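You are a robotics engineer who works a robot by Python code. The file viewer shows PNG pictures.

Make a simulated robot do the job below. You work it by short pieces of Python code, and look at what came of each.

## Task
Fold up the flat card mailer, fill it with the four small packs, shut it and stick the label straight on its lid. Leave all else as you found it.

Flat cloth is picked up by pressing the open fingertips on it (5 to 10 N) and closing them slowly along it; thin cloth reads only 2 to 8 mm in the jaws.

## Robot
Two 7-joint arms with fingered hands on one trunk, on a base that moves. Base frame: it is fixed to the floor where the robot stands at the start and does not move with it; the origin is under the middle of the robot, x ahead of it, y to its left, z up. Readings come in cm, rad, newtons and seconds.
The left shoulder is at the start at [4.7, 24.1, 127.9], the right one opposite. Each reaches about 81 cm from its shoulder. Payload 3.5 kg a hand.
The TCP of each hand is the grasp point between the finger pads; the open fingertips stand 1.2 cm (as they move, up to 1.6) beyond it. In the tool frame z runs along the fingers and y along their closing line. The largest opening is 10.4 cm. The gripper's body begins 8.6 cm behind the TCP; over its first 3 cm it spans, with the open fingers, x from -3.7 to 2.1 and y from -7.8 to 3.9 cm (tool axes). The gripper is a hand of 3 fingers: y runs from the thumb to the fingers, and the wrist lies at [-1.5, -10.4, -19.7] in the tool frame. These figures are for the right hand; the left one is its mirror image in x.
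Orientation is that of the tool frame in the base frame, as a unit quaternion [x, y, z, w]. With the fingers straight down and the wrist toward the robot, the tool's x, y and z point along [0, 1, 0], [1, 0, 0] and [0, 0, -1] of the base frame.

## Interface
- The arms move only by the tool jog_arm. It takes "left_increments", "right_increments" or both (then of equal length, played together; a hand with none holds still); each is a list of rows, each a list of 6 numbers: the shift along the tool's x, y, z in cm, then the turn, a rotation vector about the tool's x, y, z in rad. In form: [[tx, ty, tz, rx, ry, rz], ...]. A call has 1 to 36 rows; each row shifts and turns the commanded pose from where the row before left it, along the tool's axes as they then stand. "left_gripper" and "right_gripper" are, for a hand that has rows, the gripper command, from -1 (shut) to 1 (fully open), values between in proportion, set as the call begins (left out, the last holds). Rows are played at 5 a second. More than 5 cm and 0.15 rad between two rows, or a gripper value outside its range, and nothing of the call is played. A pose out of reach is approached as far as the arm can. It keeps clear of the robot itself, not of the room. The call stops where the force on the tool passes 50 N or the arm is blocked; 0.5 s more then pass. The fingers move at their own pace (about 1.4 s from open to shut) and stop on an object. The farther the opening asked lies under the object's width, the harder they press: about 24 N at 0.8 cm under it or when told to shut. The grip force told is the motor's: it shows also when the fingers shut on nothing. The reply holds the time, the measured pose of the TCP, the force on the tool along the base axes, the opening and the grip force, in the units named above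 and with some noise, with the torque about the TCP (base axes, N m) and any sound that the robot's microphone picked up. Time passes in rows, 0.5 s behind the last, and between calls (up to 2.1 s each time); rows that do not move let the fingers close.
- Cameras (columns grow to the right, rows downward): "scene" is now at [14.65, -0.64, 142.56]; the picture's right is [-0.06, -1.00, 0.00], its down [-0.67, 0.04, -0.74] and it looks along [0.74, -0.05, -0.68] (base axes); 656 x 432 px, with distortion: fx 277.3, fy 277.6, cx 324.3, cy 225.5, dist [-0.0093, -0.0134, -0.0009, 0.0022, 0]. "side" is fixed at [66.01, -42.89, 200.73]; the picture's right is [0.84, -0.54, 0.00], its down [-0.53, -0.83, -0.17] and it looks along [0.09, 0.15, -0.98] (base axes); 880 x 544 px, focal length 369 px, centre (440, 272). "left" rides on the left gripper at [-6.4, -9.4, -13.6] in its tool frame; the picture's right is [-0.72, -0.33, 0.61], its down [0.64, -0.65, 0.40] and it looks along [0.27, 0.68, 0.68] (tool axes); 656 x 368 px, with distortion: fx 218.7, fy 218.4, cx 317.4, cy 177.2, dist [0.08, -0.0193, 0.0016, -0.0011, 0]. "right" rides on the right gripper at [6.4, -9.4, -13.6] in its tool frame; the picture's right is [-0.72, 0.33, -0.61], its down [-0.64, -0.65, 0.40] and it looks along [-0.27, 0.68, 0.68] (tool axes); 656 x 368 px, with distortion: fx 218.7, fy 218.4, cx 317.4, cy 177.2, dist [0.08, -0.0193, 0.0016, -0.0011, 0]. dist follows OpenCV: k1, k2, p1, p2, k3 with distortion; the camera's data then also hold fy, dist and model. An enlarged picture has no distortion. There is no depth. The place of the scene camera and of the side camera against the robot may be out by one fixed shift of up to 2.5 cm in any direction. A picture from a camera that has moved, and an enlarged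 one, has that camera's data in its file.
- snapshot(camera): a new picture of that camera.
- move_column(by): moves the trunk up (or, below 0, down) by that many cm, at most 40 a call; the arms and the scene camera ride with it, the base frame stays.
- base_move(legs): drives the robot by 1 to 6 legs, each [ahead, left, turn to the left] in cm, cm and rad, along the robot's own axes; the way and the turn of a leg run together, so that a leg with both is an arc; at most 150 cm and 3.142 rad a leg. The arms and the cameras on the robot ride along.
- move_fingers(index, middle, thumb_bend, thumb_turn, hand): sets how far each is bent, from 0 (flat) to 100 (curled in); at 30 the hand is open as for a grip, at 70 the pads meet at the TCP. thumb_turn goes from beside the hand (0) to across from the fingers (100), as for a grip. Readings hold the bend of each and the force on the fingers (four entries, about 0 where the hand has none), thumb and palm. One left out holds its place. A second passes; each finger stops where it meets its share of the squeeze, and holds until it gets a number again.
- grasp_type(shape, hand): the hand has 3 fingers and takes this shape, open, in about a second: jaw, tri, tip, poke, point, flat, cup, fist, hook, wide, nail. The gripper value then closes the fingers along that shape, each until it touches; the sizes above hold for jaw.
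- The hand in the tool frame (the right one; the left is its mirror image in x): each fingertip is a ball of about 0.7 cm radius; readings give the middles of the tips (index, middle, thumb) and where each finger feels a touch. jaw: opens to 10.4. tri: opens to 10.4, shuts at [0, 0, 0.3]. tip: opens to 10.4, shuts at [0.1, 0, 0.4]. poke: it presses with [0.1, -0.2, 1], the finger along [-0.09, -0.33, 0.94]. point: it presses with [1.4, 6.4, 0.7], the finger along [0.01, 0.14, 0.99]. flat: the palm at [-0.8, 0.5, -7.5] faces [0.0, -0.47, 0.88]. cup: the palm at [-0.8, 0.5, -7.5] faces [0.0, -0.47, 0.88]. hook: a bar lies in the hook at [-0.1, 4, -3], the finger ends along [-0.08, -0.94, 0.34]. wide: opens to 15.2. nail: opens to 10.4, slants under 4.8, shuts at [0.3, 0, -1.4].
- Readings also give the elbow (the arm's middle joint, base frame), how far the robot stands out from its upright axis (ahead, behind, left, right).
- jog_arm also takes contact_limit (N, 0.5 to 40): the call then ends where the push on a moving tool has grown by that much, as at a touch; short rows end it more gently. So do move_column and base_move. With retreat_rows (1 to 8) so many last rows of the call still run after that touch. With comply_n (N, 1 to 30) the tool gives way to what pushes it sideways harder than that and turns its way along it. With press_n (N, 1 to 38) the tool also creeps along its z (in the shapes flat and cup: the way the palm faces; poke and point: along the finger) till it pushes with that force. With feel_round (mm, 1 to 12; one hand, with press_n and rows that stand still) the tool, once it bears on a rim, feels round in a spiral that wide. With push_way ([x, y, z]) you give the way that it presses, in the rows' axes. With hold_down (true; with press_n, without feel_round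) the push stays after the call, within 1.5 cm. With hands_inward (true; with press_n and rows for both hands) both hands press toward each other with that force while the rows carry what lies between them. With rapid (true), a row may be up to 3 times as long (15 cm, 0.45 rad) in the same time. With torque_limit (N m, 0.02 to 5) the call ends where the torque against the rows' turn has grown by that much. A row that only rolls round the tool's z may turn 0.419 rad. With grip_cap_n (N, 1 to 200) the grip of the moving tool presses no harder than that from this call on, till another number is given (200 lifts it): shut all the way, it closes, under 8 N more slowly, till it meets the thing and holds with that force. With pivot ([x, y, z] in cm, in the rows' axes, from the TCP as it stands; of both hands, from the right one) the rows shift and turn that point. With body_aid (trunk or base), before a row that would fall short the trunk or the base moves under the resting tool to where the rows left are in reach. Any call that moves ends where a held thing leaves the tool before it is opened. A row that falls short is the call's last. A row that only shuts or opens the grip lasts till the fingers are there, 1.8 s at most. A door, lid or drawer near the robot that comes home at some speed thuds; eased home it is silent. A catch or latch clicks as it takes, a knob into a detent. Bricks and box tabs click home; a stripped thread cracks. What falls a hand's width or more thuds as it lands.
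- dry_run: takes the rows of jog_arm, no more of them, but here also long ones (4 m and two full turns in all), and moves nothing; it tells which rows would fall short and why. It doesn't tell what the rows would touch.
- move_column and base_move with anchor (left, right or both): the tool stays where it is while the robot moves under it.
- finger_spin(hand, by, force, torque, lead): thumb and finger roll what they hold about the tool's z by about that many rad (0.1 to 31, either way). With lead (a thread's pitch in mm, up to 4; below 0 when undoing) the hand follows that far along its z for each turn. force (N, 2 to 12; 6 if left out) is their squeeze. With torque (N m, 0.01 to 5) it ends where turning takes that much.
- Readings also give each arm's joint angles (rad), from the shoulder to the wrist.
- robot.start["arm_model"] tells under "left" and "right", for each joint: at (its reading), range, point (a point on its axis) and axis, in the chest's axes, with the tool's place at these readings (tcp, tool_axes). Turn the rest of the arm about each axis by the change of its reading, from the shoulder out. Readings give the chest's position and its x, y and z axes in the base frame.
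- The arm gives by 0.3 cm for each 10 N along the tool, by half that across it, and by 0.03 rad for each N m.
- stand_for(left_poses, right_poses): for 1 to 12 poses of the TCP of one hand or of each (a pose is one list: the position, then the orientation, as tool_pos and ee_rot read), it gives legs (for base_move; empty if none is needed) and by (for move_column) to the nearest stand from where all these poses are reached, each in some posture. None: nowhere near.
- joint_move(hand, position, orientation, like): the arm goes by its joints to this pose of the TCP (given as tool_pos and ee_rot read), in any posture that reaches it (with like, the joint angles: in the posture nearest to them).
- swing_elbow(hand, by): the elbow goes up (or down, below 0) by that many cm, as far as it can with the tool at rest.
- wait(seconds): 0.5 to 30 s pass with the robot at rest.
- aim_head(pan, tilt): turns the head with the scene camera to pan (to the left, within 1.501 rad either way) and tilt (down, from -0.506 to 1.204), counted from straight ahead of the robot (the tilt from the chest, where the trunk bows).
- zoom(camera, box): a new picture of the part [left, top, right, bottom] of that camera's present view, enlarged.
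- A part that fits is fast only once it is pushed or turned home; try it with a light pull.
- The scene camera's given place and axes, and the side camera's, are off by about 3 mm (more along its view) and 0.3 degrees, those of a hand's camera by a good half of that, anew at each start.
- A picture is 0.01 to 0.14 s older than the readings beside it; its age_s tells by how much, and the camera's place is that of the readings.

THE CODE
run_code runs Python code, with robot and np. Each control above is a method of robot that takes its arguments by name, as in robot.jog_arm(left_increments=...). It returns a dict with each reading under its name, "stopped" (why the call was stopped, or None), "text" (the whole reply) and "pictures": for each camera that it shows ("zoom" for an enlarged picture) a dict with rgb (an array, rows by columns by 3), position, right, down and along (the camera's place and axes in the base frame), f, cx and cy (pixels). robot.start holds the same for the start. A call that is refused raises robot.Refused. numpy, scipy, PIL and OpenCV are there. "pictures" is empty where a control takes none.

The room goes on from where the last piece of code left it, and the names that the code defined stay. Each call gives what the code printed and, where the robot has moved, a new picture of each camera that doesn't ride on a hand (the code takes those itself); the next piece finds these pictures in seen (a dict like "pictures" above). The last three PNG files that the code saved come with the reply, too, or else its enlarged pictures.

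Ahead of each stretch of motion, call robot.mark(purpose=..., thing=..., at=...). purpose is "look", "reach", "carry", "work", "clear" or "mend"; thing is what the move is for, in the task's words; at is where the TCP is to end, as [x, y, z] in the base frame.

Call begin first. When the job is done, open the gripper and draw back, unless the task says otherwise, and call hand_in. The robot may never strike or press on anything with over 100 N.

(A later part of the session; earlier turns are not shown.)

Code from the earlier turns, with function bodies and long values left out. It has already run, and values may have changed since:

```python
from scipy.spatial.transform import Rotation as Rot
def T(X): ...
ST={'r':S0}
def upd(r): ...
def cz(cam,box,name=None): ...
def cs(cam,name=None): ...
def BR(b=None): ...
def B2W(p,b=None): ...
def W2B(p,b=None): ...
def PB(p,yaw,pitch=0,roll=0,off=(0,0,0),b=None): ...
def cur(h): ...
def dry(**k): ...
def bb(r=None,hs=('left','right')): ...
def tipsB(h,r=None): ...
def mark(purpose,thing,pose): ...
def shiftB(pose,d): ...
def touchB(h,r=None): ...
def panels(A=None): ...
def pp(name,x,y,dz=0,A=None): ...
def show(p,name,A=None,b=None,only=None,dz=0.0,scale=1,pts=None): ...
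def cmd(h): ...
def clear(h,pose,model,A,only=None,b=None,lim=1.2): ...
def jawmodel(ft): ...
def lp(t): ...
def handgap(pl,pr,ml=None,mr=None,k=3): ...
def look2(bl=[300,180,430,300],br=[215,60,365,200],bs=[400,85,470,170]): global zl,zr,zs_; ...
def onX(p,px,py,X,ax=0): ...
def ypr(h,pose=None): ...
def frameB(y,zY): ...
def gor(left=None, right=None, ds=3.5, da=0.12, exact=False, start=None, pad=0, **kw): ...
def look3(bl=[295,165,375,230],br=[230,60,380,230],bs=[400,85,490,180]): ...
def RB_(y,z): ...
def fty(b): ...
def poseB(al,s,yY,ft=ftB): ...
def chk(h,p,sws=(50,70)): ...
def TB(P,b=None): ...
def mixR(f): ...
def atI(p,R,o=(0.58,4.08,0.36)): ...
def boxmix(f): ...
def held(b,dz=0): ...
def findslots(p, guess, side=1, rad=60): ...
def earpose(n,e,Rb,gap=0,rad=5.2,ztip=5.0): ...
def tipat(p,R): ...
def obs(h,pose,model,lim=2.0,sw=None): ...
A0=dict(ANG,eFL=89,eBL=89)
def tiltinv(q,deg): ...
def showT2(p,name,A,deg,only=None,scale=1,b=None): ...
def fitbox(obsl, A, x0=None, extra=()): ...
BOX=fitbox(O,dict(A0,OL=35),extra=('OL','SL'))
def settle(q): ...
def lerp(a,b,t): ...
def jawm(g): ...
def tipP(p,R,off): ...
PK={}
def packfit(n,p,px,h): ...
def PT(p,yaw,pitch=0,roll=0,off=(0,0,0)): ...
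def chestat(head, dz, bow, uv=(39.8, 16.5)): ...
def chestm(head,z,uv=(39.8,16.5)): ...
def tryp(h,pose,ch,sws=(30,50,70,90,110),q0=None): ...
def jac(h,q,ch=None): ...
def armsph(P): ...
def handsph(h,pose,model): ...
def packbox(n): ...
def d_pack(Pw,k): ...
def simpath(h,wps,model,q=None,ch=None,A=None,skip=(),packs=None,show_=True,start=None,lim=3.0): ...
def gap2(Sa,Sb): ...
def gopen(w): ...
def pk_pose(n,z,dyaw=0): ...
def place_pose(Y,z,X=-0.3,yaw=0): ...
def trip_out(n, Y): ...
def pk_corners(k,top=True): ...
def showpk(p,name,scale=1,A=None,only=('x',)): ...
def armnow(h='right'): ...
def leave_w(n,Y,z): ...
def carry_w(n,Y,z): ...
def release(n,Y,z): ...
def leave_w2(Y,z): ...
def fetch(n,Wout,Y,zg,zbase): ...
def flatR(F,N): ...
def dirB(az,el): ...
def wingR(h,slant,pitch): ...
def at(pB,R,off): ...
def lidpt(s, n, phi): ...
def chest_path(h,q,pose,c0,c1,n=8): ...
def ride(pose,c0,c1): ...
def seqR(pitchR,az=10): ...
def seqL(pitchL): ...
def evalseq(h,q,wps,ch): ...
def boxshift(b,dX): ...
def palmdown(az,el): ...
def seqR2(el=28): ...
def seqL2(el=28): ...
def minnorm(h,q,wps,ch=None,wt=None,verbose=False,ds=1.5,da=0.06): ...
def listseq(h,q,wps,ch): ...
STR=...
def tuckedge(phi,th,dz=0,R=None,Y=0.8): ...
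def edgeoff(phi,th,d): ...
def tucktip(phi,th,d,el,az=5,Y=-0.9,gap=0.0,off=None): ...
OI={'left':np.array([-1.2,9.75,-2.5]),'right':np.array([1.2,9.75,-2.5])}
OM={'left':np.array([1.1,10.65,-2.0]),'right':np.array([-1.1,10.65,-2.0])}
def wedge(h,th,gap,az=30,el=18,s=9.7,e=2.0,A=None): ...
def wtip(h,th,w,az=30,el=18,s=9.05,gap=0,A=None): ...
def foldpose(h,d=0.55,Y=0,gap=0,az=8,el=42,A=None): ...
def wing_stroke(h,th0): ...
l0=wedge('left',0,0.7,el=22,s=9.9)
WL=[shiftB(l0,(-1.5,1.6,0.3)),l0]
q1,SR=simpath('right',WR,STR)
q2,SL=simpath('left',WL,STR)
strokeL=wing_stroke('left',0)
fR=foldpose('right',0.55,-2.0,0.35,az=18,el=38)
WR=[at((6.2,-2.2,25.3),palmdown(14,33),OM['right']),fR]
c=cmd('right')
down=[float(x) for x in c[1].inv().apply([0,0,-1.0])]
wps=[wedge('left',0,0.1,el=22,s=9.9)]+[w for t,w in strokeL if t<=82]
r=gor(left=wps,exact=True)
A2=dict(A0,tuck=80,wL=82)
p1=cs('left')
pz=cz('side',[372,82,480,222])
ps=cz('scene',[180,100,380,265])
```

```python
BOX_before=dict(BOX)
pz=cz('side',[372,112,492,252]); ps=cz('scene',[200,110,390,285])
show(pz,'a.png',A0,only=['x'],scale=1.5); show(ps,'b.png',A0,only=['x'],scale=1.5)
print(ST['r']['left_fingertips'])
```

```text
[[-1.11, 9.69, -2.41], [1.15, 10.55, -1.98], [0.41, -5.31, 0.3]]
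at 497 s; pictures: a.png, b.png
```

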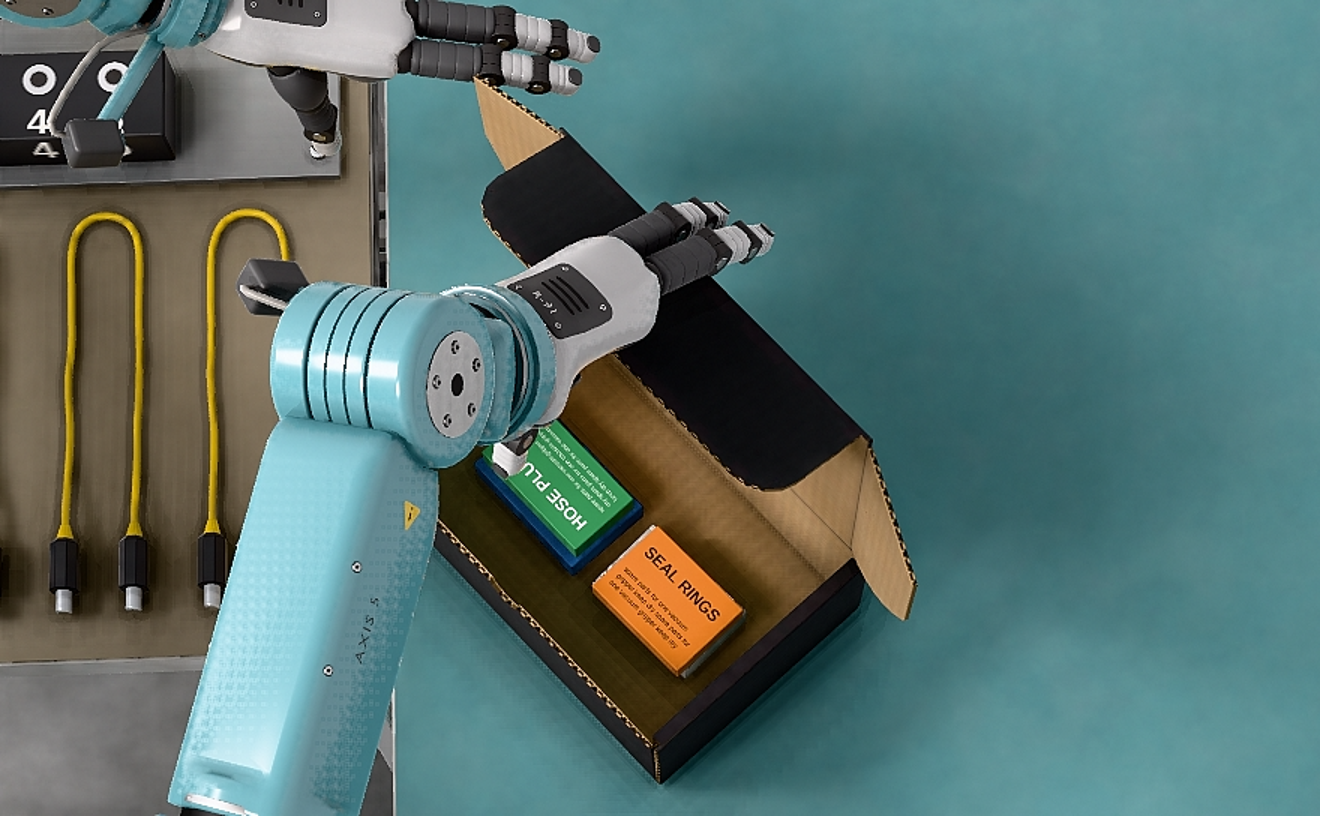

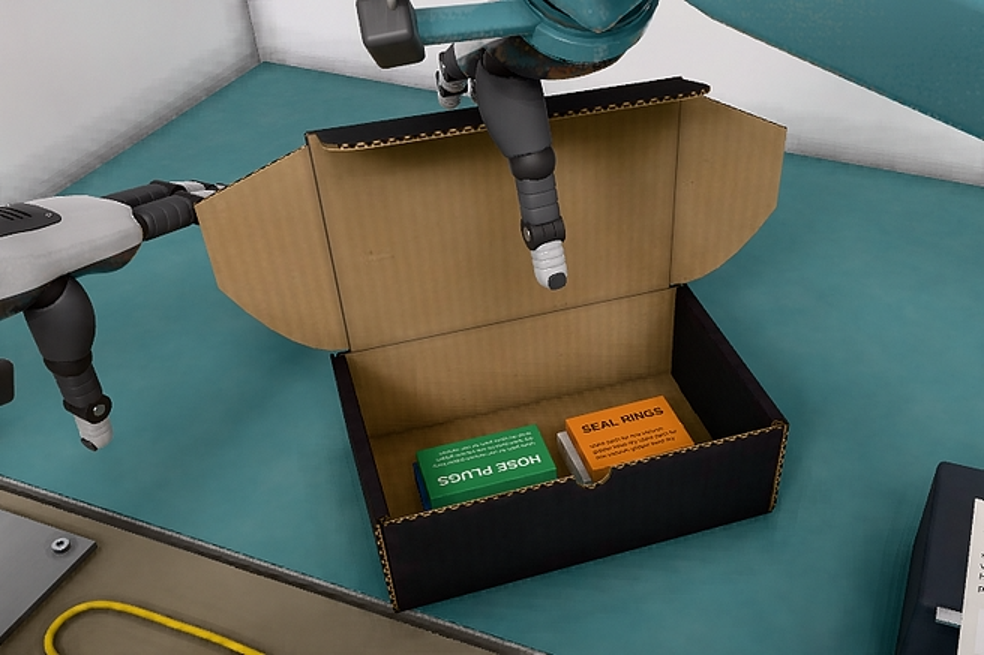

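```python
k=1.5
ob=[(pz,'F',-15.15,-11.75,652/k,742/k),(pz,'lid',30.1,10.95,564/k,133/k),(pz,'lid',30.1,-10.95,868/k,440/k),(pz,'wL',27.15,17.6,476/k,79/k),(pz,'wR',27.15,-17.6,915/k,583/k),(pz,'lid',15.15,-10.95,852/k,552/k),
    (ps,'lid',30.1,10.95,306/k,136/k),(ps,'lid',30.1,-10.95,681/k,82/k),(ps,'lid',15.15,10.95,349/k,352/k),(ps,'lid',15.15,-10.95,670/k,287/k),(ps,'F',-15.15,11.75,385/k,523/k),(ps,'F',-15.15,-11.75,780/k,423/k),
    (ps,'wL',27.15,17.6,195/k,206/k),(ps,'wR',27.15,-17.6,787/k,127/k),(ps,'tuck',37.05,8.4,345/k,146/k)]
BOX.update(u=75,v=45,a=np.radians(44))
b=fitbox(ob,A0,extra=('lid','wL','wR','tuck')); BOX.update(b)
print('corners',[T(B2W((x,y,0))).round(1) for x,y in((-7.8,12.25),(-7.8,-12.25),(7.8,12.25),(7.8,-12.25))])
bb(); print(tipsB('right'),tipsB('left'),ypr('right'),ypr('left'))
show(pz,'a.png',A0,scale=1.5); show(ps,'b.png',A0,scale=1.5)
```

```text
res 0.87 u,v,a,roll [74.59 44.81] [41.72 -0.93] {'lid': np.float64(1.0), 'wL': np.float64(3.3), 'wR': np.float64(20.2), 'tuck': np.float64(68.3)}
corners [array([60.6, 48.8, 80. ]), array([76.9, 30.5, 80. ]), array([72.3, 59.1, 80. ]), array([88.6, 40.9, 80. ])]
t 497.2 stopped: None
  >> left joints allow a turn about the tool's z of: [1.047, -2.443]
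  L B [ 5.02 22.02 11.75] F [ 0.24  0.27 -0.8 ] w 13.71 g 0.1 ff [0.2, 0.0, 0.0, 0.0, 0.0, 0.1] elbT [21.63 61.75 98.43]
  R B [ 0.11  1.64 19.84] F [-0.38  0.16  0.4 ] w 13.89 g 0.2 ff [0.0, 0.1, 0.0, 0.1, 0.0, 0.0] elbT [ 56.58  11.54 115.79]
[[ 9.66  2.91 22.51]
 [10.63  0.7  21.9 ]
 [-5.35  1.27 19.51]] [[10.89 15.66 16.85]
 [13.06 16.79 16.7 ]
 [ 1.44 25.53  9.93]] {'x': array([-0.01,  1.  ,  0.01]), 'y': array([1.  , 0.01, 0.02]), 'z': array([ 0.02,  0.01, -1.  ])} {'x': array([0.64, 0.77, 0.  ]), 'y': array([ 0.73, -0.61,  0.29]), 'z': array([ 0.22, -0.18, -0.96])}
at 497 s; pictures: a.png, b.png
```

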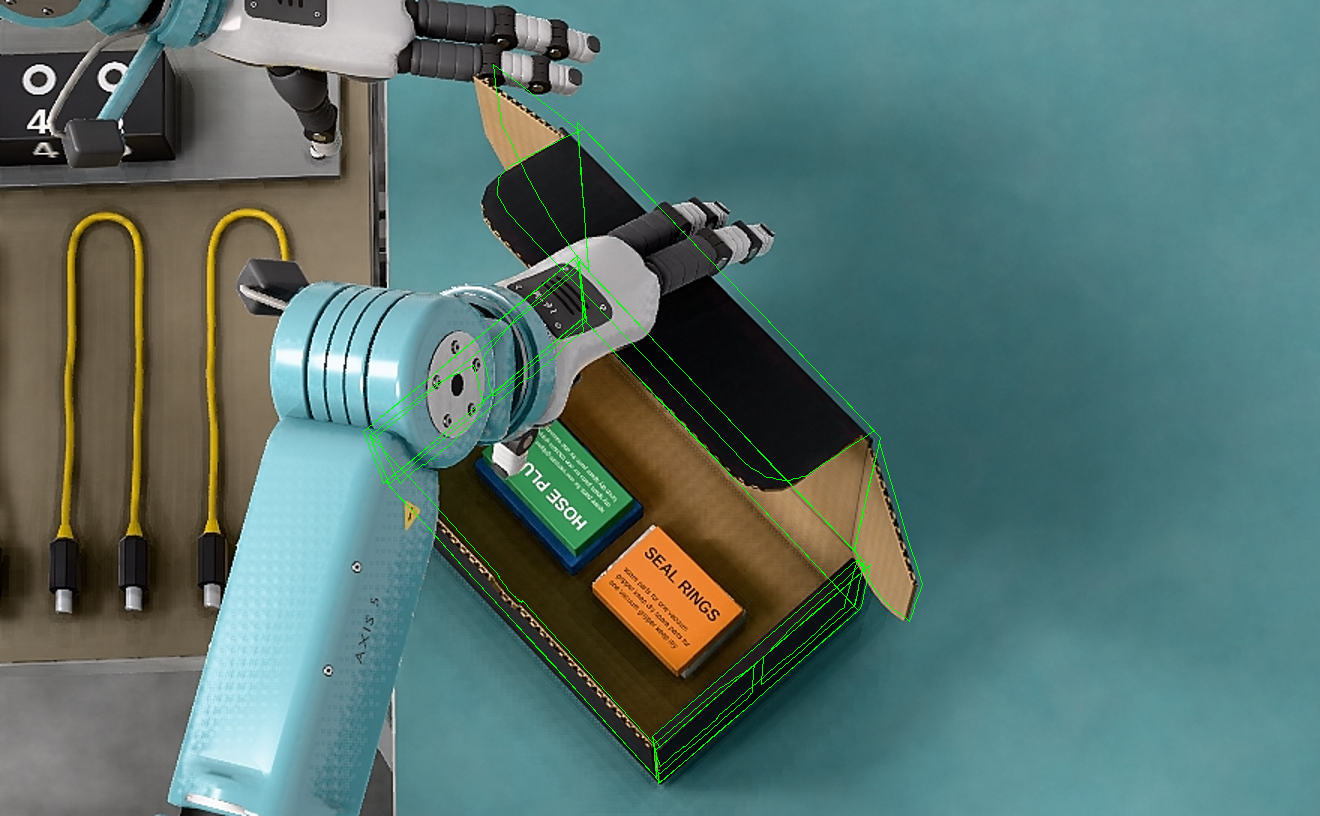

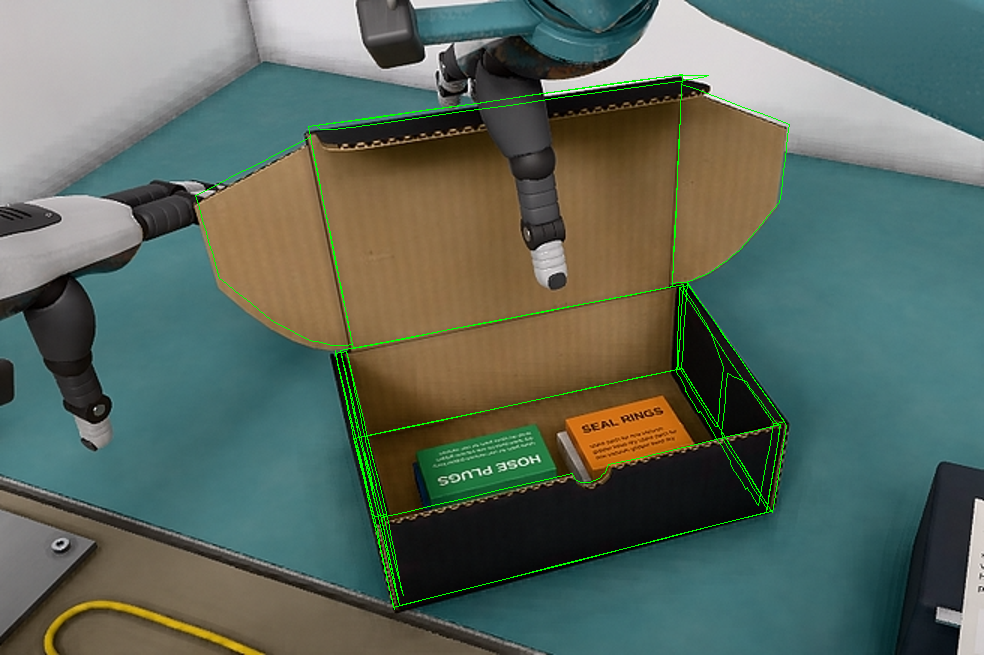

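```python
A0.update(lid=0.5,wL=2,wR=21,tuck=69)
for n,xy in (('blue',(-0.2,4.7)),('green',(-0.3,4.7)),('white',(-0.2,-4.8)),('orange',(-0.2,-4.7))): PK[n].update(c=T(B2W((*xy,0)))[:2],yaw=np.degrees(BOX['a']))
def tuckpinch(h,d,Y,az,back=0,A=None,b=None):
    A=A or A0; M=panels(A)['tuck'][0]; sg=1 if h=='right' else -1
    y=-M[:3,2]; z=-M[:3,0]*np.cos(np.radians(az))+np.array([0,sg,0])*np.sin(np.radians(az))
    R=BR(b)*Rot.from_matrix(np.c_[np.cross(y,z),y,z]); return (B2W(pp('tuck',30.1+d,Y,0,A)-(0.3+back)*z,b),R)
BT=dict(u=75.3,v=49.5,a=np.radians(26))
pin=tuckpinch('right',4.8,6.4,38); pre=tuckpinch('right',4.8,6.4,38,4.5); print(W2B(pin[0]),W2B(pre[0]),ypr('right',pin))
cR=cur('right')
WR1=[shiftB(cR,(-0.5,0,2.0)),PB((-3,1,25.5),8,18)]
q,SR=simpath('right',WR1,STR,A=A0)
g35=gopen(3.6)
WR2=[PB((-4,2,26),20,45),pre,pin]
q,SR2=simpath('right',WR2,jawm(g35),q,A=A0)
print(clear('right',WR1[-1],jawm(1),A0,lim=3),'|',clear('right',WR2[0],jawm(0.3),A0,lim=3))
PT_=dict(STR,middle=jawmodel([[0.6,5.9,0.3],[-1.1,4.6,0.45],[0,-5.3,0.3]])['middle'])
Bnow=dict(BOX); BOX.update(BT)
try:
    A3=dict(A0,lid=0,wL=0,tuck=70)
    pinT=tuckpinch('right',4.8,6.4,38,A=A3)
    lpre=shiftB(wedge('left',0,0.7,az=28,el=18,s=10.6,A=A3),(-0.6,1.0,0))
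    listseq('right',q,[pinT],None); ql=listseq('left',ST['r']['left_joint angles'],[lpre],None)
    def wing_stroke(h,th0,A):
        e=[(t,wedge(h,t,-0.55,az=28,el=18,s=10.6,A=A)) for t in (th0,9,19,30,41,53) if t>th0+3 or t==th0]
        tp=[(t,wtip(h,t,4.8-0.008*(t-60),az=az,el=18,s=10.0,gap=-0.3,A=A)) for t,az in ((66,28),(82,27),(98,26),(114,25),(129,24),(143,23),(155,22),(166,21))]
        return e+tp
    sL=wing_stroke('left',0,A3)
    for t,w in sL: print(t,W2B(w[0]+w[1].apply(OI['left'])).round(1),clear('left',w,PT_,dict(A3,wL=t),lim=1.2),'|',handgap(w,pinT,PT_,jawm(-1),k=1),'|',clear('right',pinT,jawm(-1),dict(A3,wL=t),only=['wL'],lim=2.5))
    listseq('left',ql,[w for t,w in sL][::4]+[sL[-1][1]],None)
finally: BOX.update(Bnow)
print(W2B(lpre[0]+lpre[1].apply(OI['left'])))
```

```text
[ 2.8   6.22 24.35] [-0.52  3.44 25.6 ] {'x': array([-0.58,  0.79,  0.22]), 'y': array([0.35, 0.  , 0.94]), 'z': array([ 0.74,  0.62, -0.28])}
right 7 pts; end q [ 1.81  0.32 -1.43  1.45  0.92 -1.04  0.86] sw 85 elb [ 60.   3. 116.] board 20.5
     lid:1.1@0(index1) tuck:1.1@0(index1)
right 22 pts; end q [ 1.06  0.07 -0.69  1.08 -0.41  0.28  1.27] sw 33 elb [53.  7. 97.] board 15.6
     tuck:1.0@0(middle0)
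index0/tuck:1.52o middle0/tuck:1.57o | 
      0 err0.0 [ 1.06 -0.31 -0.29  0.81 -0.48  0.24  0.77] sw 2 elb [48. 15. 98.] wr [ 65.  37. 100.] bd 25.4
      0 err0.0 [ 1.21  0.47 -0.48  0.9   1.17 -0.91 -0.58] sw 37 elb [ 26.  61. 102.] wr [ 50.  74. 106.] bd 
0 [ 9.8 16.8 17.6] index3/wL:-0.47i | Lindex4/Rthumb0:11.88 | 
9 [ 8.9 16.8 17.6] index3/wL:-0.46o | Lindex4/Rthumb0:11.59 | 
19 [ 7.9 16.6 17.6] index3/wL:-0.41o | Lindex3/Rthumb0:11.17 | 
30 [ 6.8 16.1 17.6] index3/wL:-0.33o | Lindex3/Rthumb0:10.58 | 
41 [ 5.8 15.4 17.6] index3/wL:-0.24o | Lindex2/Rthumb0:9.85 | 
53 [ 4.9 14.5 17.6] index3/wL:-0.12o | Lindex2/Rthumb0:8.99 | 
66 [ 3.5 13.4 17.6] index2/wL:-0.25o | Lindex1/Rthumb0:7.98 | 
82 [ 3.1 12.1 17.6] index0/wL:-0.22o | Lindex1/Rthumb0:7.03 | 
98 [ 3.1 10.9 17.6] index0/wL:-0.20o | Lindex2/Rthumb1:6.04 | 
114 [ 3.4  9.7 17.6] index0/wL:-0.19o | Lindex3/Rthumb1:5.09 | 
129 [ 4.   8.7 17.6] index0/wL:-0.19o | Lindex4/Rthumb2:4.25 | 
143 [ 4.7  8.  17.6] index0/wL:-0.19o | Lindex4/Rthumb1:3.67 | 
155 [ 5.4  7.5 17.6] index0/wL:-0.20o | Lindex4/Rthumb1:3.34 | 
166 [ 6.2  7.2 17.6] index0/lid:0.71i index0/wL:-0.21o | Lindex5/Rthumb1:3.12 | 
      0 err0.0 [ 1.23  0.44 -0.5   0.9   1.13 -0.89 -0.54] sw 37 elb [ 27.  61. 102.] wr [ 52.  73. 106.] bd 
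      1 err0.0 [ 1.07  0.54 -0.5   1.24  1.04 -0.92 -0.31] sw 42 elb [23. 62. 99.] wr [ 49.  70. 106.] bd 
      2 err0.0 [ 0.99  0.53 -0.54  1.48  0.83 -0.96 -0.02] sw 43 elb [22. 61. 98.] wr [ 48.  63. 106.] bd 
      3 err0.0 [ 1.05  0.41 -0.6   1.42  0.66 -0.96  0.13] sw 41 elb [25. 59. 98.] wr [ 52.  60. 106.] bd 
      4 err0.0 [ 1.06  0.39 -0.6   1.39  0.63 -0.96  0.14] sw 40 elb [26. 58. 98.] wr [ 52.  59. 106.] bd 
[17.73 18.9  17.62]
at 497 s; pictures: none, as the robot has not moved
```

```python
mark('mend','mailer tuck',pin)
r=gor(left=[lpre],right=WR1,ds=3.0,da=0.12)
r=upd(robot.move_fingers(hand='left',middle=42))
r=gor(right=WR2[:2],ds=3.5,da=0.14,right_gripper=float(g35),grip_cap_n=60); armnow()
print(tipsB('right'),r['left_fingertips'],r['left_bend'])
p2=cs('right'); show(p2,'a.png',A0,only=['tuck','lid','wL','F'],scale=1.5)
pz=cz('side',[372,100,492,240]); show(pz,'c.png',A0,only=['tuck','lid','F','wL','wR'],scale=1.3)
```

```text
t 498.7 stopped: None
  >> left joints allow a turn about the tool's z of: [0.349, -1.92]
  >> right joints allow a turn about the tool's z of: [1.571, -1.222]
  L B [12.47 25.51 11.8 ] F [ 1.01  0.65 -0.2 ] w 13.85 g 0.0 ff [0.0, 0.0, 0.0, 0.0, 0.1, 0.0] elbT [ 25.7   61.43 101.87]
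  R B [-3.01  1.09 25.54] F [-0.47 -0.43 -0.5 ] w 13.89 g 0.0 ff [0.0, 0.0, 0.0, 0.0, 0.0, 0.1] elbT [ 60.48   3.19 116.41]
t 502.1 stopped: None
  >> right joints allow a turn about the tool's z of: [3.84, -4.712]
  L B [12.48 25.51 11.78] F [ 0.68 -0.82  0.  ] w 13.82 g 0.0 ff [0.0, 0.1, 0.0, 0.0, 0.0, 0.1] elbT [ 26.08  61.45 101.83]
  R B [-0.46  3.44 25.74] F [-1.71  0.07 -0.2 ] w 3.77 g 3.2 ff [0.0, 0.0, 0.0, 0.0, 0.0, 0.1] elbT [55.06  1.33 95.86]
   arm right q [1.042, 0.26, -0.792, 1.326, -0.136, 0.171, 1.155] sw 43 elb [55.  2. 96.] board/disp (18.6, 11.5)
[[ 0.27  4.08 27.85]
 [ 1.29  2.64 27.6 ]
 [-1.14  3.72 23.03]] [[-1.17, 9.55, -2.52], [1.09, 4.4, 0.38], [0.41, -5.31, 0.3]] [0.0, 42.0, 33.0, 100.0]
at 502 s; pictures: scene, side, a.png, c.png
```

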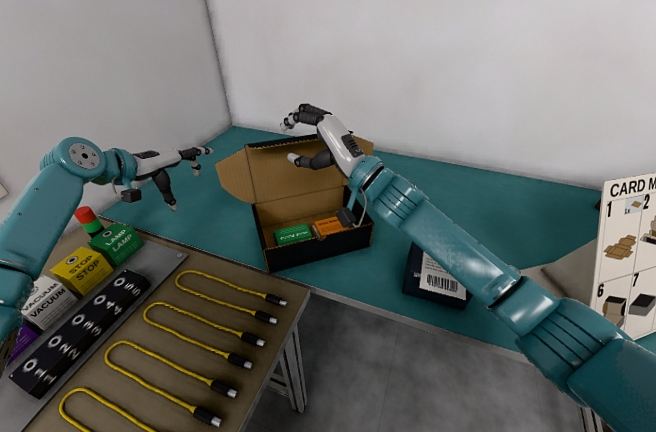

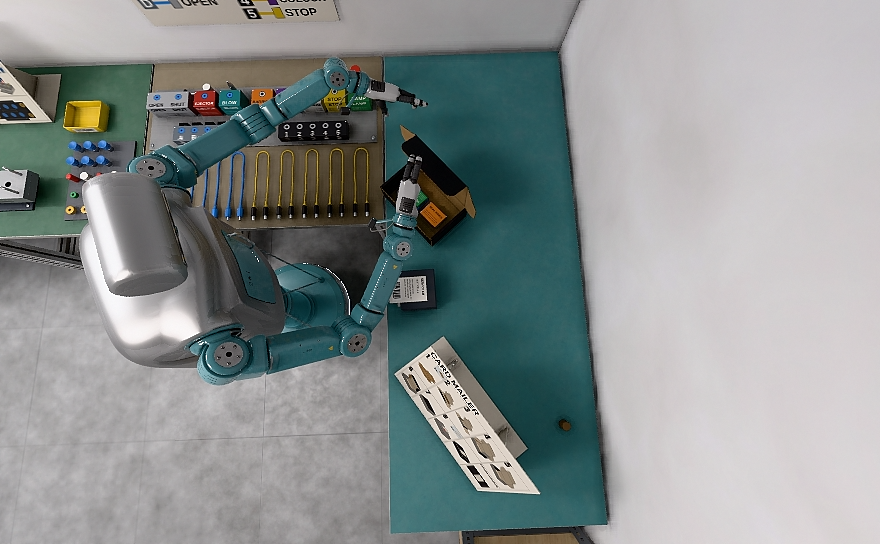

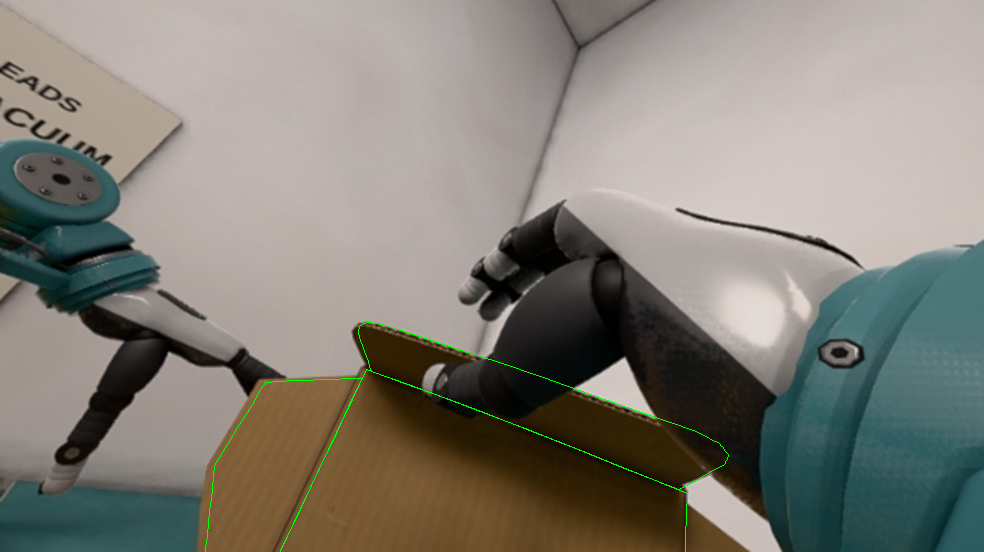

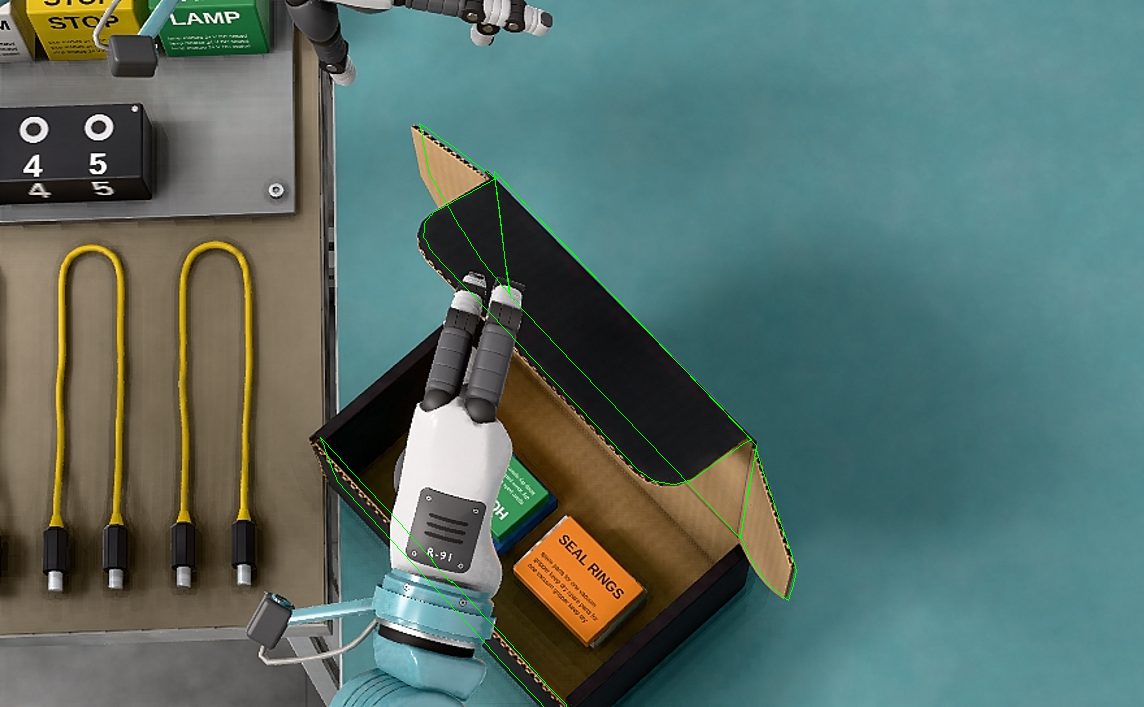

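```python
r=gor(right=[pin],ds=2.5)
r=upd(robot.jog_arm(right_increments=[[0]*6]*5,right_gripper=-1,grip_cap_n=60)); bb(r,('right',)); print(tipsB('right'),r['right_fingertips'])
p2=cs('right'); show(p2,'a.png',A0,only=['tuck','lid','wL','F'],scale=1.5)
if r['right_grasp_force']>10:
    c=cmd('right'); Bn=dict(BOX)
    rel=(W2B(c[0]),BR().inv()*c[1])
    def boxlerp(b0,b1,t): return {k:b0[k]+t*(b1[k]-b0[k]) for k in 'uva'}
    wps=[(B2W(rel[0],boxlerp(Bn,BT,t)),BR(boxlerp(Bn,BT,t))*rel[1]) for t in (0.05,0.17,0.33,0.5,0.67,0.83,0.95,1.0)]
    mark('mend','card mailer',wps[-1])
    r=gor(right=wps,exact=True); armnow()
    BOX.update(BT)
pz=cz('side',[372,92,480,232]); ps=cz('scene',[185,100,375,275])
show(pz,'c.png',A0,scale=1.5); show(ps,'b.png',A0,scale=1.5)
```

```text
t 503.0 stopped: None
  >> right joints allow a turn about the tool's z of: [1.222, -0.873]
  L B [12.47 25.5  11.77] F [ 0.41  0.04 -0.8 ] w 13.82 g 0.1 ff [0.1, 0.1, 0.0, 0.1, 0.1, 0.0] elbT [ 26.08  61.45 101.83]
  R B [ 2.86  6.15 24.29] F [ 0.85 -1.04  0.4 ] w 3.71 g 0.0 ff [0.0, 0.0, 0.0, 0.0, 0.0, 0.0] elbT [53.75  6.27 97.18]
t 505.4 stopped: None
  >> right joints allow a turn about the tool's z of: [1.222, -0.873]
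  R B [ 2.87  6.19 24.3 ] F [0.7  1.21 1.4 ] w 0.0 g 23.3 ff [14.8, 7.5, 0.1, 0.0, 21.8, 0.0] elbT [53.59  6.34 96.89]
[[ 2.96  6.91 24.63]
 [ 3.95  5.42 24.27]
 [ 2.79  6.4  23.47]] [[0.59, 0.34, 0.42], [-1.23, 0.35, 0.33], [0.03, -0.81, 0.3]]
t 507.6 stopped: None
  >> right joints allow a turn about the tool's z of: [0.175, -0.873]
  L B [12.47 25.51 11.77] F [-0.24 -0.27 -0.4 ] w 13.81 g 0.1 ff [0.0, 0.0, 0.0, 0.0, 0.0, 0.0] elbT [ 25.88  61.41 101.81]
  R B [ 8.17  8.17 24.37] F [0.01 0.71 1.3 ] w 0.0 g 24.0 ff [15.2, 7.7, 0.0, 0.0, 22.0, 0.0] elbT [48.34 14.79 97.94]
   arm right q [1.07, -0.267, -0.377, 0.82, -0.22, 0.209, 0.602] sw 8 elb [48. 15. 98.] board/disp (31.5, 14.1)
at 508 s; pictures: scene, side, a.png, c.png, b.png
```

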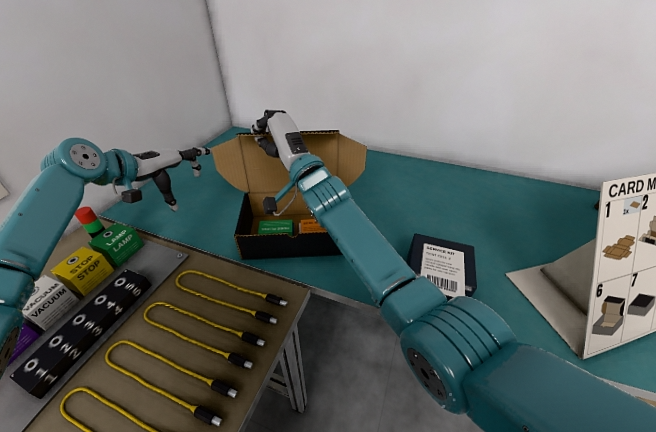

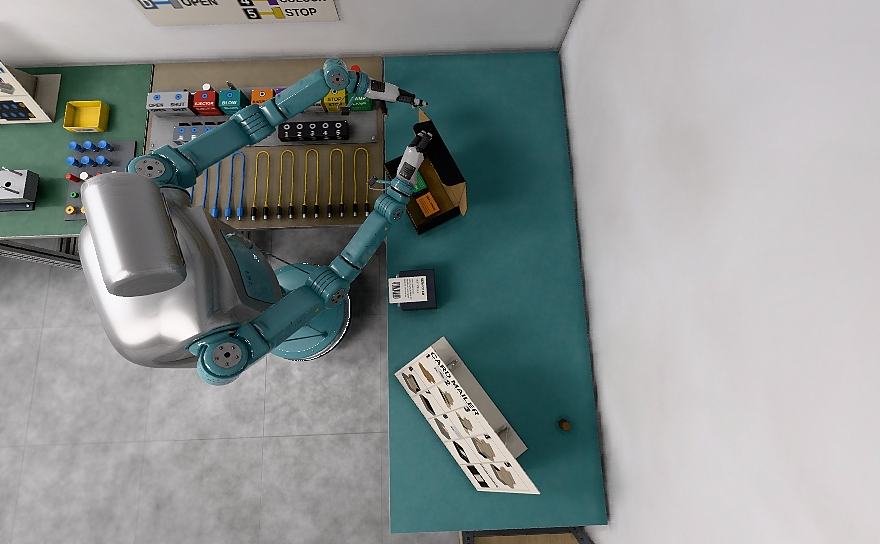

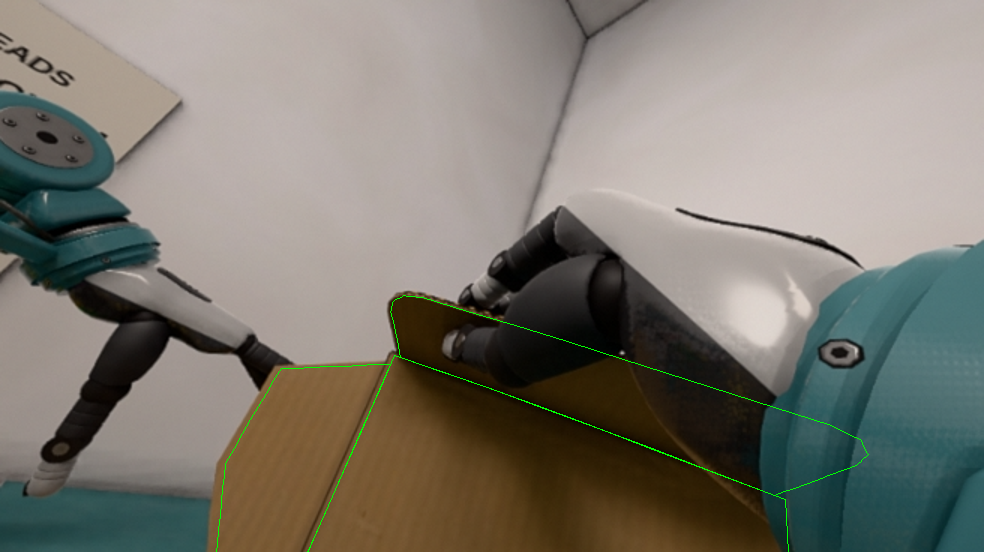

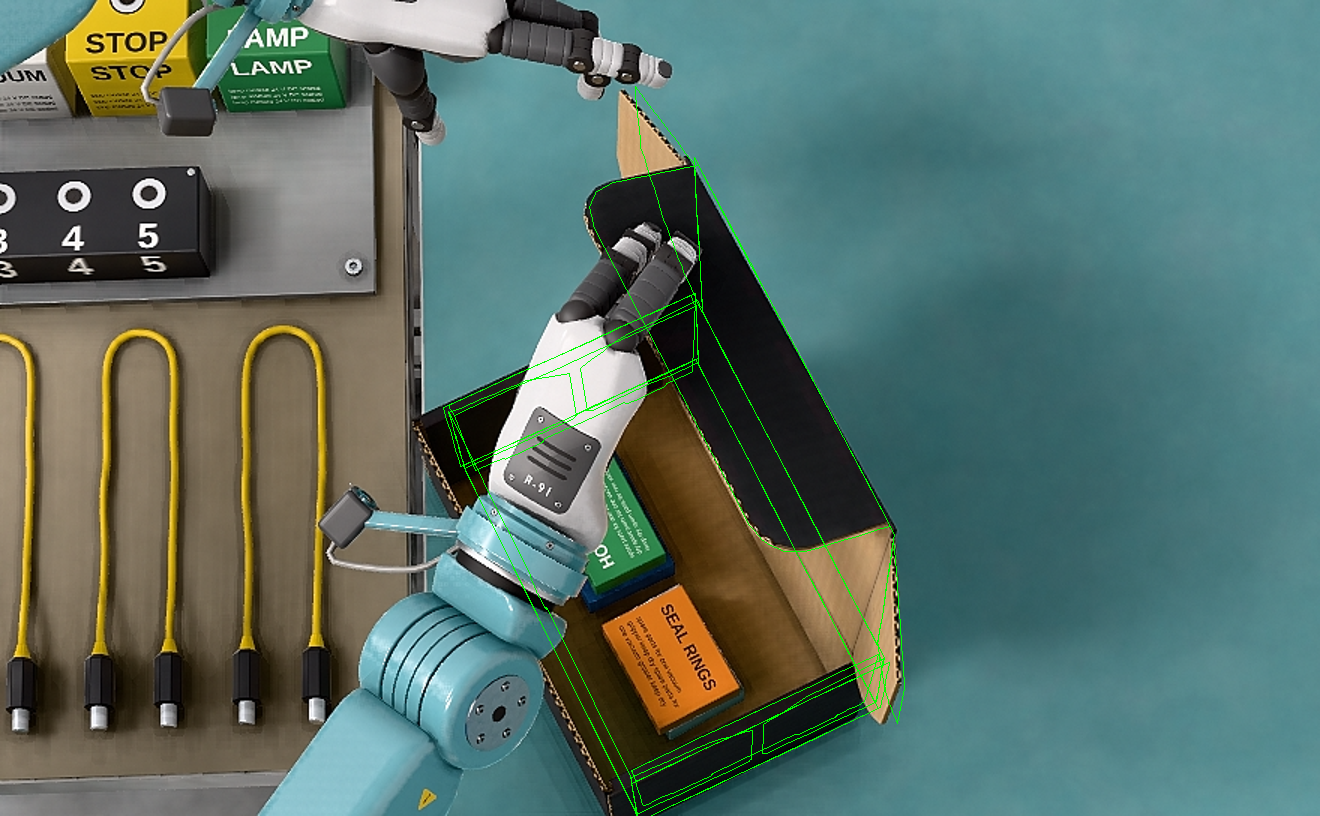

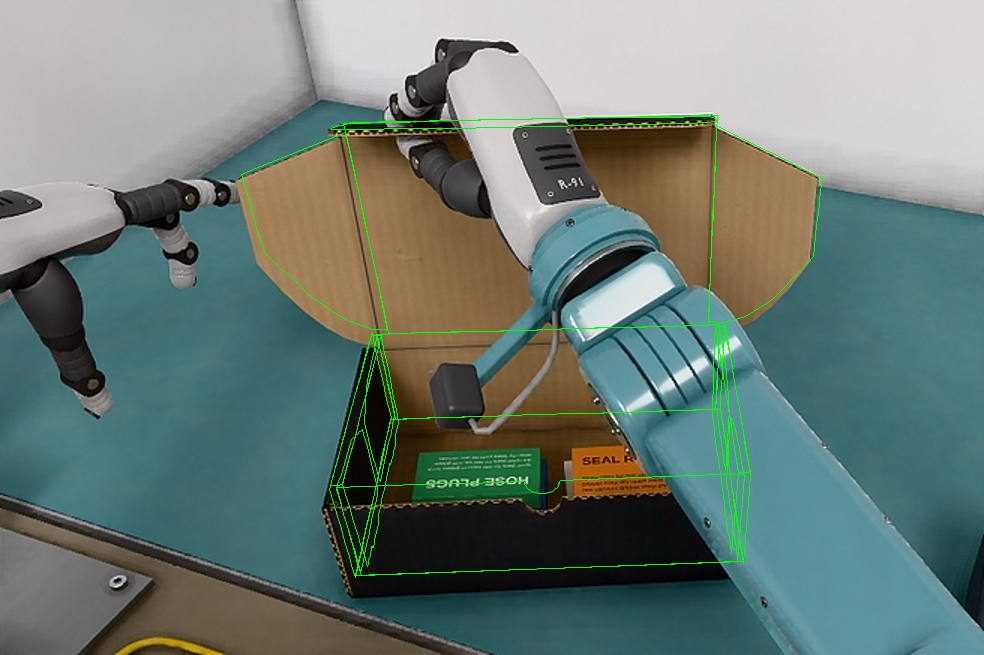

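```python
k=1.5
ob=[(pz,'F',-15.15,11.75,419/k,426/k),(pz,'F',-15.15,-11.75,607/k,790/k),(pz,'lid',30.1,10.95,690/k,163/k),(pz,'lid',30.1,-10.95,890/k,529/k),(pz,'wL',27.15,17.6,621/k,90/k),(pz,'lid',15.15,-10.95,856/k,655/k),
    (ps,'lid',30.1,-10.95,714/k,119/k),(ps,'lid',15.15,10.95,380/k,347/k),(ps,'F',-15.15,11.75,330/k,507/k),(ps,'wL',27.15,17.6,238/k,182/k),(ps,'wR',27.15,-17.6,819/k,180/k),(ps,'wL',21.8,17.6,259/k,265/k),(ps,'wR',21.8,-17.6,810/k,259/k)]
b=fitbox(ob,A0,extra=('lid','wL','wR')); BOX.update(b)
bb(); print(tipsB('right'),tipsB('left'))
print('corners',[T(B2W((x,y,0))).round(1) for x,y in((-7.8,12.25),(-7.8,-12.25),(7.8,12.25),(7.8,-12.25))])
```

```text
res 0.25 u,v,a,roll [73.92 48.83] [26.62 -0.23] {'lid': np.float64(-4.8), 'wL': np.float64(2.8), 'wR': np.float64(23.2)}
t 507.6 stopped: None
  >> right joints allow a turn about the tool's z of: [0.175, -0.873]
  L B [ 4.19 23.98 11.77] F [-0.17 -0.32 -0.4 ] w 13.81 g 0.1 ff [0.0, 0.0, 0.0, 0.0, 0.0, 0.0] elbT [ 25.88  61.41 101.81]
  R B [ 4.56  6.13 24.37] F [-0.18  0.69  1.3 ] w 0.0 g 24.0 ff [15.2, 7.7, 0.0, 0.0, 22.0, 0.0] elbT [48.34 14.79 97.94]
[[ 4.55  6.84 24.73]
 [ 5.61  5.45 24.27]
 [ 4.49  6.34 23.53]] [[10.68 19.16 17.55]
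 [ 8.44 22.93 12.99]
 [ 0.11 26.65  9.58]]
corners [array([61.5, 56.3, 80. ]), array([72.4, 34.4, 80. ]), array([75.4, 63.3, 80. ]), array([86.4, 41.4, 80. ])]
at 508 s; pictures: none, as the robot has not moved
```

```python
A0.update(lid=-4.8,wL=2.8,wR=23,tuck=74)
for n,xy in (('blue',(-0.2,4.7)),('green',(-0.3,4.7)),('white',(-0.2,-4.8)),('orange',(-0.2,-4.7))): PK[n].update(c=T(B2W((*xy,0)))[:2],yaw=np.degrees(BOX['a']))
sL=wing_stroke('left',3,A0)
mark('work','mailer left wing',sL[-1][1])
wps=[wedge('left',3,0.2,az=28,el=18,s=10.6,A=A0)]+[w for t,w in sL if t<=66]
r=gor(left=wps,exact=True)
print(tipsB('right'),tipsB('left'),touchB('left'),r['left_fingertips'])
A2=dict(A0,wL=66)
pz=cz('side',[372,92,480,232]); ps=cz('scene',[185,100,375,275])
show(pz,'c.png',A2,only=['tuck','lid','F','wL','wR'],scale=1.3); show(ps,'b.png',A2,only=['tuck','lid','F','wL','wR'],scale=1.5)
```

```text
t 509.6 stopped: None
  >> left joints allow a turn about the tool's z of: [1.222, -2.618]
  L B [-2.41 18.44 12.14] F [ 0.48  2.06 -1.4 ] w 14.23 g 1.1 ff [1.9, 0.0, 0.1, 0.0, 0.0, 0.1] elbT [20.69 61.47 97.58]
  R B [ 4.41  6.05 24.3 ] F [-0.09 -1.92  2.6 ] w 0.0 g 24.0 ff [15.7, 8.5, 0.1, 0.1, 22.8, 0.1] elbT [48.39 14.58 97.88]
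[[ 4.54  6.77 24.6 ]
 [ 5.55  5.3  24.43]
 [ 4.41  6.13 23.45]] [[ 4.75 14.14 18.54]
 [ 1.85 17.43 13.35]
 [-6.52 21.06  9.97]] [array([ 2.34, 14.49, 19.03]), None, None] [[-0.48, 10.07, -3.02], [1.09, 4.4, 0.38], [0.41, -5.31, 0.3]]
at 510 s; pictures: scene, side, c.png, b.png
```

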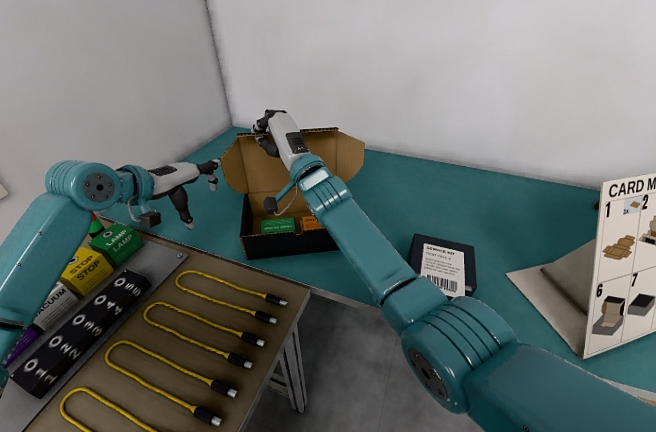

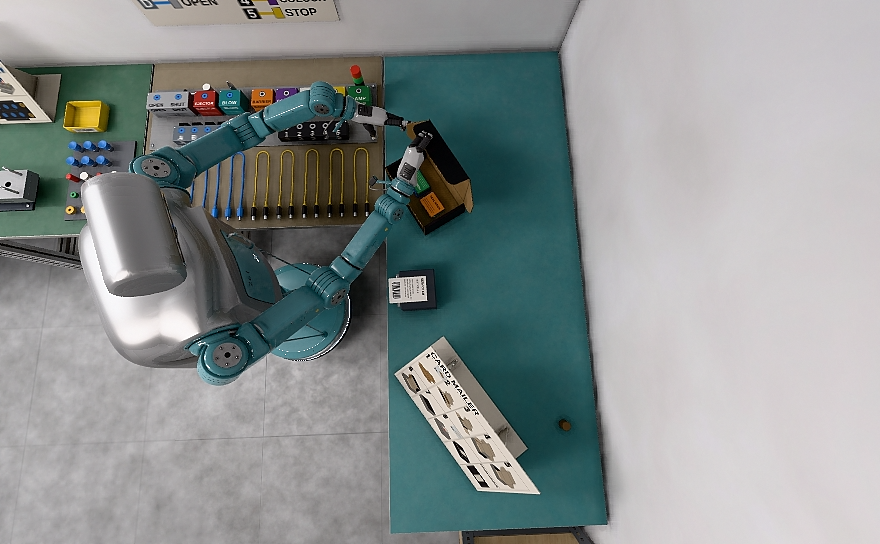

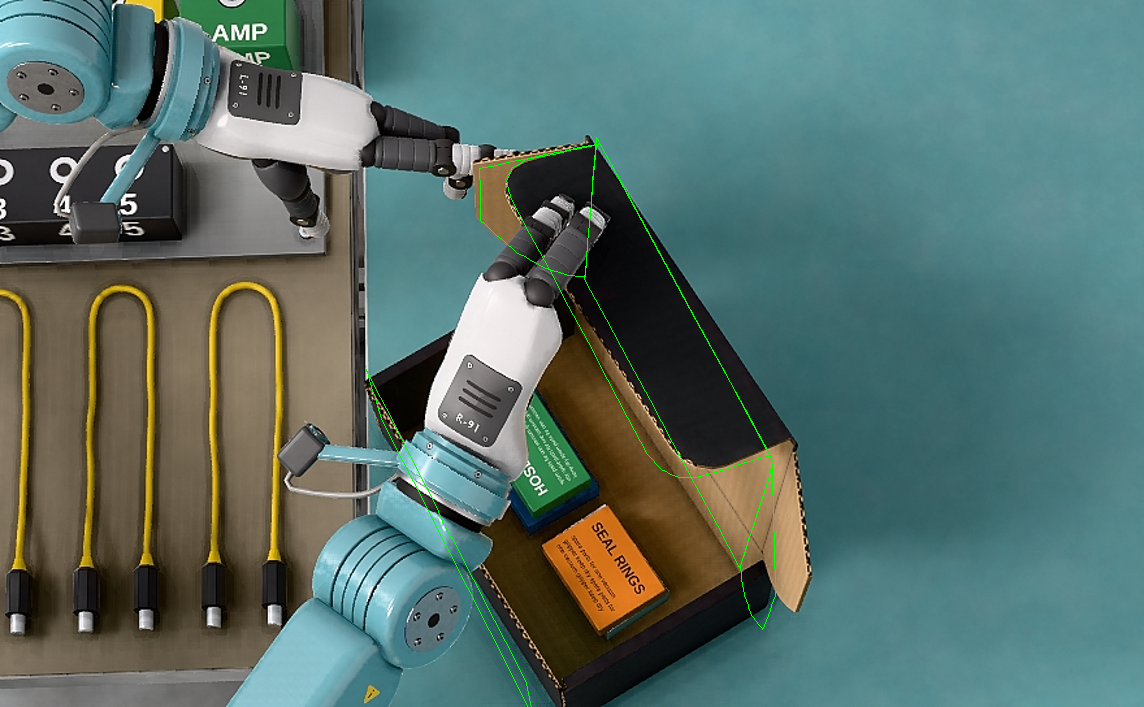

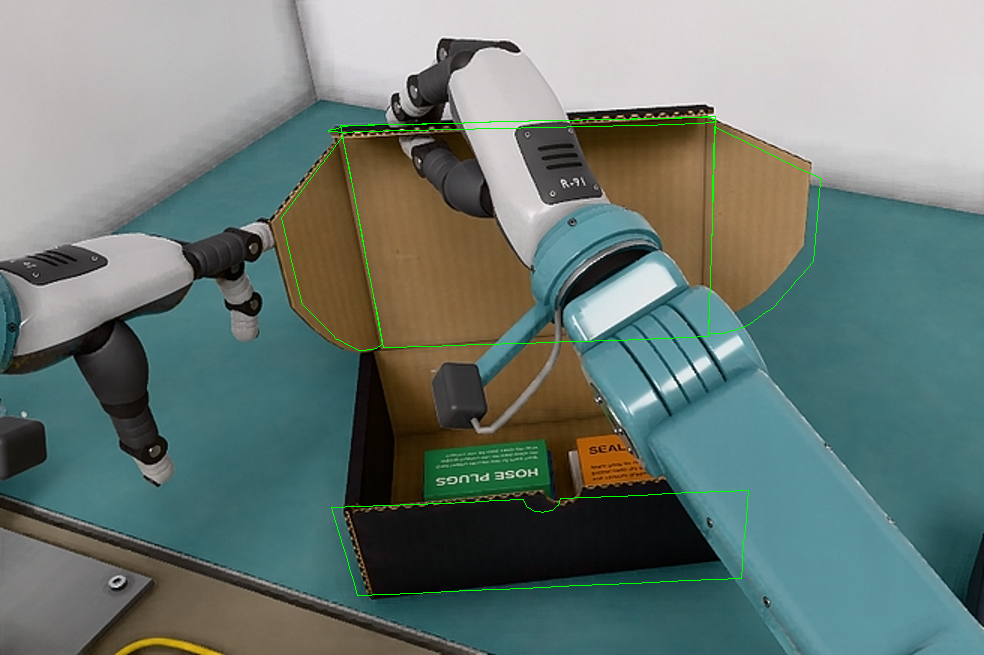

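```python
k=1.3
ob=[(pz,'F',-15.15,11.75,371/k,389/k),(pz,'F',-15.15,-11.75,559/k,689/k),(pz,'lid',30.1,10.95,588/k,141/k),(pz,'lid',30.1,-10.95,794/k,443/k),(pz,'wL',27.15,17.6,474/k,163/k),(pz,'lid',15.15,-10.95,762/k,556/k)]
k=1.5
ob+=[(ps,'lid',30.1,-10.95,709/k,109/k),(ps,'lid',15.15,10.95,378/k,350/k),(ps,'F',-15.15,11.75,350/k,511/k),(ps,'wL',27.15,17.6,269/k,222/k),(ps,'wR',27.15,-17.6,811/k,162/k),(ps,'wL',21.8,17.6,291/k,305/k),(ps,'wR',21.8,-17.6,803/k,243/k)]
b=fitbox(ob,dict(A0,wL=56),extra=('lid','wL','wR')); BOX.update(b)
print(tipsB('right'),tipsB('left'),touchB('left'),ypr('left'))
```

```text
res 0.24 u,v,a,roll [74.76 48.67] [31.64 -0.11] {'lid': np.float64(-4.5), 'wL': np.float64(57.1), 'wR': np.float64(22.7)}
[[ 4.48  6.92 24.6 ]
 [ 5.36  5.36 24.43]
 [ 4.29  6.3  23.45]] [[ 5.33 14.24 18.54]
 [ 2.74 17.77 13.35]
 [-5.29 22.12  9.97]] [array([ 2.97, 14.81, 19.03]), None, None] {'x': array([ 0.54,  0.84, -0.  ]), 'y': array([ 0.79, -0.51,  0.36]), 'z': array([ 0.3 , -0.19, -0.93])}
at 510 s; pictures: none, as the robot has not moved
```

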